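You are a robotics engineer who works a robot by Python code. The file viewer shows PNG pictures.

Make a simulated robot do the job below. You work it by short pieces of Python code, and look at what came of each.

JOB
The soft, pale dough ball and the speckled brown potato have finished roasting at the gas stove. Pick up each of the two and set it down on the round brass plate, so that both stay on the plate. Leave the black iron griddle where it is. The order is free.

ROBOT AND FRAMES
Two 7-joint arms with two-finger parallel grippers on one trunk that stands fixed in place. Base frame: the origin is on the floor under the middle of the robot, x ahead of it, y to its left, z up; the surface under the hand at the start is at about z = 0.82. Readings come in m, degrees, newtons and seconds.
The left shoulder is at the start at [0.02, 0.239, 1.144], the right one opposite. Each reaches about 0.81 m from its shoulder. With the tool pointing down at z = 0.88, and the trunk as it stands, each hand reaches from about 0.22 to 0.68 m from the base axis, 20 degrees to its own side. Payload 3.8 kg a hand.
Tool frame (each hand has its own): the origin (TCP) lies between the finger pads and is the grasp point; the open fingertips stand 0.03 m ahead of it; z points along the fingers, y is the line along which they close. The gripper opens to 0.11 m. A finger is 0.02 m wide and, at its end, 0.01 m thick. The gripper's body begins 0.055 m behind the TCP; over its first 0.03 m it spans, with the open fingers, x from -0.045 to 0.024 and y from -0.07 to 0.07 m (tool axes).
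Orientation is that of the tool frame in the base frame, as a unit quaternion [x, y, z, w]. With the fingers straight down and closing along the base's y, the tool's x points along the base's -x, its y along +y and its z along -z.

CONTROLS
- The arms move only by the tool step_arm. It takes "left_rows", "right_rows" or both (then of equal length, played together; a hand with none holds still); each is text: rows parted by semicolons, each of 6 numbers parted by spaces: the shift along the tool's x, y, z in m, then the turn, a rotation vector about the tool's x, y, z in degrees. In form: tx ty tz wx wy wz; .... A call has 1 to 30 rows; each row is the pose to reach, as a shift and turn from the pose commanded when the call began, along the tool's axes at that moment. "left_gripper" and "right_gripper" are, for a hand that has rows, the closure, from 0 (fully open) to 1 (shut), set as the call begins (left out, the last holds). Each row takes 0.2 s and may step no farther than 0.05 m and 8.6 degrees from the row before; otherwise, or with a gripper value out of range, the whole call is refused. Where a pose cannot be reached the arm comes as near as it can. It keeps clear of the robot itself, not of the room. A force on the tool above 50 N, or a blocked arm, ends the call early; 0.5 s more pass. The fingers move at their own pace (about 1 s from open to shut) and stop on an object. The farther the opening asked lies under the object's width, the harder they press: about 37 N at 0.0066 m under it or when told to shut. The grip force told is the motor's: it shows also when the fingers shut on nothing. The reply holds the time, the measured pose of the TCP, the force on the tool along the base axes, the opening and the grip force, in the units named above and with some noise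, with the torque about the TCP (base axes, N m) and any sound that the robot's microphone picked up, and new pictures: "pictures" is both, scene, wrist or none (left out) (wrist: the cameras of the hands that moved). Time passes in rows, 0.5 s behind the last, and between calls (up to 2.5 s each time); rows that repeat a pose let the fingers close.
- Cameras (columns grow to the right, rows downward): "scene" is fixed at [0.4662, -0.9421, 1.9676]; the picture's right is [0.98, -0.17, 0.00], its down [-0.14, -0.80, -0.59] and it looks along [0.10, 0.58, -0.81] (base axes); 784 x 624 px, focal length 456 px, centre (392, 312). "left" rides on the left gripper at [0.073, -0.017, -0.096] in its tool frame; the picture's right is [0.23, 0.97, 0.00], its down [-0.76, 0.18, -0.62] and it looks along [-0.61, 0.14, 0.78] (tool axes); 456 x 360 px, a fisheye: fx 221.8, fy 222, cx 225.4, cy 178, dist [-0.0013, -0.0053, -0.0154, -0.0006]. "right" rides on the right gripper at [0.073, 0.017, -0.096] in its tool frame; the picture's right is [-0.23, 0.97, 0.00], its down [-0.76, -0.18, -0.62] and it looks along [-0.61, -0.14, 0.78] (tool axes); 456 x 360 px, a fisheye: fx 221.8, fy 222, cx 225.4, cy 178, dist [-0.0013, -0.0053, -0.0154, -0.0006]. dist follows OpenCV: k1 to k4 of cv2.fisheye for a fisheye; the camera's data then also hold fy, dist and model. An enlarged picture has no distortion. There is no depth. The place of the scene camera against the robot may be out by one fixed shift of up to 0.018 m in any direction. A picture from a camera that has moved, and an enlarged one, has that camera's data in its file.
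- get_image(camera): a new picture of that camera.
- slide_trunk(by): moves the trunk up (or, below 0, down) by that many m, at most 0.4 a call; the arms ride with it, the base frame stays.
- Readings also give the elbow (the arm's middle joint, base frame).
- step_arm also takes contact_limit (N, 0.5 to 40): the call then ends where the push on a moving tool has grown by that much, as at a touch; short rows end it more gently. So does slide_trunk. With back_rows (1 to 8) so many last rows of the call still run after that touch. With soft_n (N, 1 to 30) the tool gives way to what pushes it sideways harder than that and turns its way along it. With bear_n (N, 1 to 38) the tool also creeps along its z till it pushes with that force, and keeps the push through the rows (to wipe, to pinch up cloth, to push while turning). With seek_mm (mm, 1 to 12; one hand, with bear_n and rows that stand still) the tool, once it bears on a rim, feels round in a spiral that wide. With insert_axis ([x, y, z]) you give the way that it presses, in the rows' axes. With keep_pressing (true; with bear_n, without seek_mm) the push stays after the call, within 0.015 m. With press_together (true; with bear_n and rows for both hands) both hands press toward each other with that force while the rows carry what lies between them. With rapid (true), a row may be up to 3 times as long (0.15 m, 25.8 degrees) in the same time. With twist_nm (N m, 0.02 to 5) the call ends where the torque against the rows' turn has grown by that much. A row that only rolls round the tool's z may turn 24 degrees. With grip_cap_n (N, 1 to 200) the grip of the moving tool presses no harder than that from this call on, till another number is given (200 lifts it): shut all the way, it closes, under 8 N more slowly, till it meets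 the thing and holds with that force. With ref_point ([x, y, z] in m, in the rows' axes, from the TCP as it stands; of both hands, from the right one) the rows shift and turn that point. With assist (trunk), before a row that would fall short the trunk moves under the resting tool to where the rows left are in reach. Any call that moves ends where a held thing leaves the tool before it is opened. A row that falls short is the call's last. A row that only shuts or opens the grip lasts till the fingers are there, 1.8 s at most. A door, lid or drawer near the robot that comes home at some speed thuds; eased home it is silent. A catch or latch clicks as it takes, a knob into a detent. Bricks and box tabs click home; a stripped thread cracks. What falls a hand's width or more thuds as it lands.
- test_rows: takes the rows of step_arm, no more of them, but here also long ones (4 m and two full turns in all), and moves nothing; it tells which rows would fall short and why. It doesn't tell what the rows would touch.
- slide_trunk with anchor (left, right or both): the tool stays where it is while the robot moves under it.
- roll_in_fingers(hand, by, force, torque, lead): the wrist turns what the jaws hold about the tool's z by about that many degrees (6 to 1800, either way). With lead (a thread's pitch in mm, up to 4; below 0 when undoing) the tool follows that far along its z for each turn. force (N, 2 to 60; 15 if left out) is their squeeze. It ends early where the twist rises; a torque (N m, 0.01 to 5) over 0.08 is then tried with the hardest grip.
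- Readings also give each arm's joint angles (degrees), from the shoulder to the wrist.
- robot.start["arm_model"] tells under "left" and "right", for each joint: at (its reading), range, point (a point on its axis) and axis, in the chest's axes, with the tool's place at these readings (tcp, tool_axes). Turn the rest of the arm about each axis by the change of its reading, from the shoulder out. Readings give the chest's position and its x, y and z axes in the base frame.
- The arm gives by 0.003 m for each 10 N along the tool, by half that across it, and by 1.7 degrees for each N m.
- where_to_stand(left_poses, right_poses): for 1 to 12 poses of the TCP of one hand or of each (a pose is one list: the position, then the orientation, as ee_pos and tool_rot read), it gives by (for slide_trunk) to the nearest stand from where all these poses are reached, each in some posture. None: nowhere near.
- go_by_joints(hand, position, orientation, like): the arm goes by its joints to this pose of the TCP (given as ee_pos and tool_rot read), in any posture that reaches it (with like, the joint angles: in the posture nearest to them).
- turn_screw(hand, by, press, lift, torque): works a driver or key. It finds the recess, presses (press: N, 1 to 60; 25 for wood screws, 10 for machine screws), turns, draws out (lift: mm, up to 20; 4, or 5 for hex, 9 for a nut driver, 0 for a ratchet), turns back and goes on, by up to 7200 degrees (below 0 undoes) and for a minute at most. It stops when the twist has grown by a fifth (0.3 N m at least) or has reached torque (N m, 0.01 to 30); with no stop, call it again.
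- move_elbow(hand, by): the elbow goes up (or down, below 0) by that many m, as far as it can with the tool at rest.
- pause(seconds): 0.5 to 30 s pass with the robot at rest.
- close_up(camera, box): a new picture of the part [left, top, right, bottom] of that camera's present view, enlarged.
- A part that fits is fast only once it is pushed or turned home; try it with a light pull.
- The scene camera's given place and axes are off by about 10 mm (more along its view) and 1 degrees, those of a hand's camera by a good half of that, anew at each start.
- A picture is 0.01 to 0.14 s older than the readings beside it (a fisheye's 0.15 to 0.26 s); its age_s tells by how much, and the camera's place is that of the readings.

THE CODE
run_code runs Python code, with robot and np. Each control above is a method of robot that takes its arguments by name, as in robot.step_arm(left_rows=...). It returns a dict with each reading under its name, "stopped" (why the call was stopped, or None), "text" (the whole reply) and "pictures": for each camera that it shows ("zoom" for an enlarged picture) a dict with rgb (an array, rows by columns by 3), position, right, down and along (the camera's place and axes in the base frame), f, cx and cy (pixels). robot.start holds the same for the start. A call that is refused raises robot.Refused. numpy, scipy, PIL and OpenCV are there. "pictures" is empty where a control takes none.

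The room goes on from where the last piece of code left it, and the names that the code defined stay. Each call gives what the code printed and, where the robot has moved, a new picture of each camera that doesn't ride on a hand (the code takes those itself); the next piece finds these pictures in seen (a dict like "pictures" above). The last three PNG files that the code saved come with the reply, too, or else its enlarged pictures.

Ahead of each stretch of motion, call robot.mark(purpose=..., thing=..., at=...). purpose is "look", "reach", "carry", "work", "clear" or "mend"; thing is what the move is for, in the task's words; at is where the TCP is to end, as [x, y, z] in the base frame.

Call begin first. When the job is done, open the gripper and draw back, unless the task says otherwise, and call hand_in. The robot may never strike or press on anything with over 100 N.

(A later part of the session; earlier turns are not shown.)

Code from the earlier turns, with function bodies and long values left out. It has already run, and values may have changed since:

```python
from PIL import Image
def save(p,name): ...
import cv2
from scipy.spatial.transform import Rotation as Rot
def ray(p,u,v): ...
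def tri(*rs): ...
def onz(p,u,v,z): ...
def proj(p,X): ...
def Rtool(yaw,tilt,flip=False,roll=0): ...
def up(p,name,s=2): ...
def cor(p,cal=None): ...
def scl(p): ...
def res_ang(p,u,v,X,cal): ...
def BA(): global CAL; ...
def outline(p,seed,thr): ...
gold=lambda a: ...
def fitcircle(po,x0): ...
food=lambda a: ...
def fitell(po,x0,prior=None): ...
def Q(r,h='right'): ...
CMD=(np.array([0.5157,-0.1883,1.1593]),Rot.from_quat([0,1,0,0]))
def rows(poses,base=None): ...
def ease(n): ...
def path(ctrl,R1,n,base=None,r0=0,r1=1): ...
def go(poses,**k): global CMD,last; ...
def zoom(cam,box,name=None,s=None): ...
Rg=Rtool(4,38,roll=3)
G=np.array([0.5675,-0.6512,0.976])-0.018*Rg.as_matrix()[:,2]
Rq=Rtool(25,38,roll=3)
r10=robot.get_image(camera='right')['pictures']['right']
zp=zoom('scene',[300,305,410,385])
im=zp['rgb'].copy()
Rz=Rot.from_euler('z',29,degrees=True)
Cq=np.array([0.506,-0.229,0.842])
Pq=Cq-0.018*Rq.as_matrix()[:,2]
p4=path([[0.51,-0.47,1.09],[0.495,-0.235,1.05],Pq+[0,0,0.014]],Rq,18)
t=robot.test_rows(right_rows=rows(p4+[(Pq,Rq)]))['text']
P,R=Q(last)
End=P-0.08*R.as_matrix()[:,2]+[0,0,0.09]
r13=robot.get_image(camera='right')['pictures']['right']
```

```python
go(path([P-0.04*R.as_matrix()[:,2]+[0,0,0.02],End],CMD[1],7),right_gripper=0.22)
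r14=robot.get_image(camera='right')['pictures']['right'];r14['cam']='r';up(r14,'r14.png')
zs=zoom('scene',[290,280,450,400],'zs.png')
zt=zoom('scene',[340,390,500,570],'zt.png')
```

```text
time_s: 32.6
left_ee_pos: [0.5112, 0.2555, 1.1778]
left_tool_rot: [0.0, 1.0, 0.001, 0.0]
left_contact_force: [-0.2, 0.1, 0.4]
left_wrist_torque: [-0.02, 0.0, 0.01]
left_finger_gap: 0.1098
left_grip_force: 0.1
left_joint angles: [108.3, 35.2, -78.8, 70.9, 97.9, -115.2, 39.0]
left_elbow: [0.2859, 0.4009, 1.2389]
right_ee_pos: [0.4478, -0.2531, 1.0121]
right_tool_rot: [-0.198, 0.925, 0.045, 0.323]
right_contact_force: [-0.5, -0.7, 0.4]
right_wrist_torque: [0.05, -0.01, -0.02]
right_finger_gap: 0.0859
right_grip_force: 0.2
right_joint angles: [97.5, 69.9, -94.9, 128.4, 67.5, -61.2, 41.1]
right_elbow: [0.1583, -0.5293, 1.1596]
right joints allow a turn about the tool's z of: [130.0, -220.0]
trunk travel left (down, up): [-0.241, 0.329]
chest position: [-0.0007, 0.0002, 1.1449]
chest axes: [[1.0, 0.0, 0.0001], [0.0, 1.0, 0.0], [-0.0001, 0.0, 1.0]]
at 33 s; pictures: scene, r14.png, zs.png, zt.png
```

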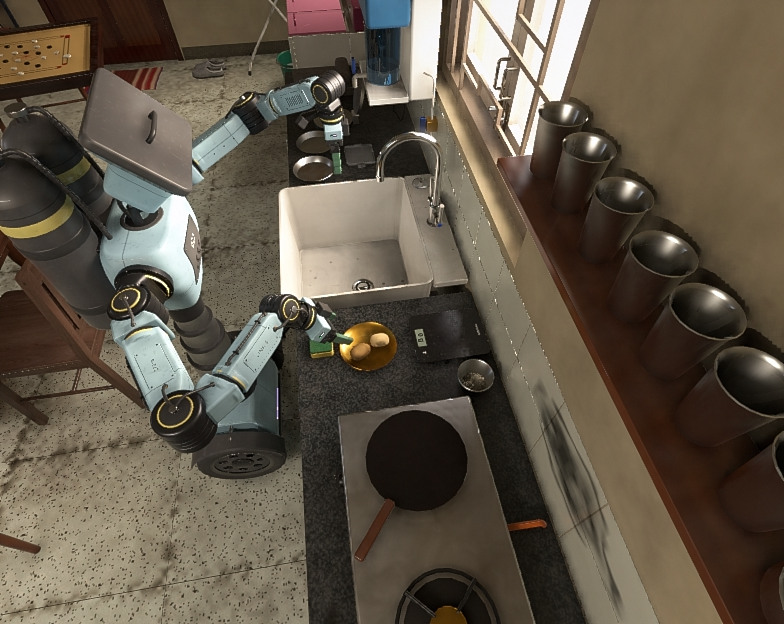

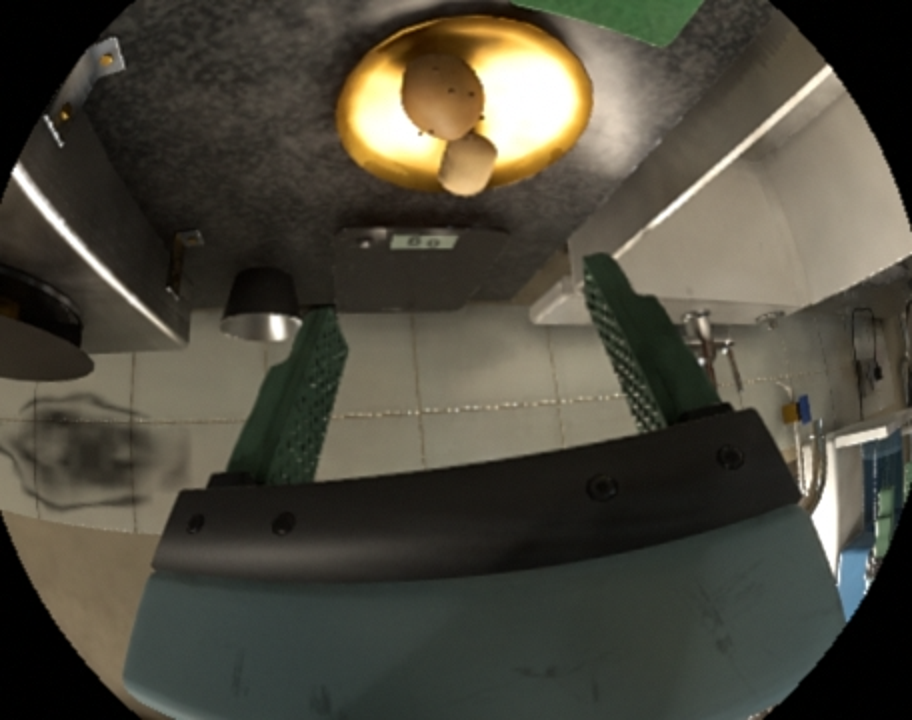

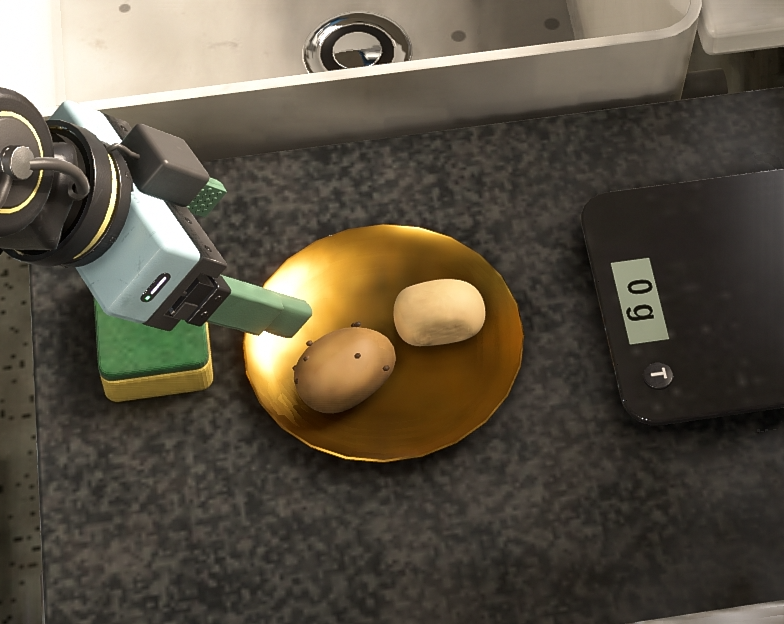

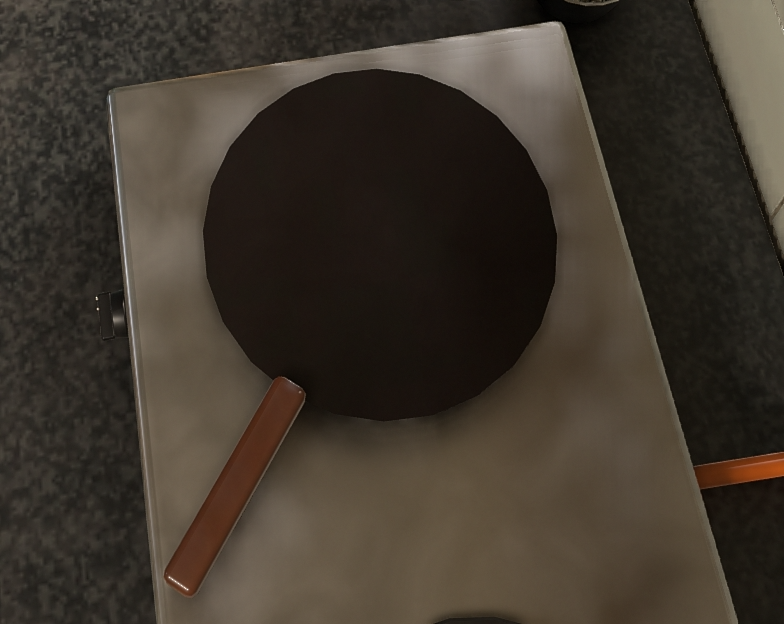

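Request:
hand_in()

```text
Handed in.
```

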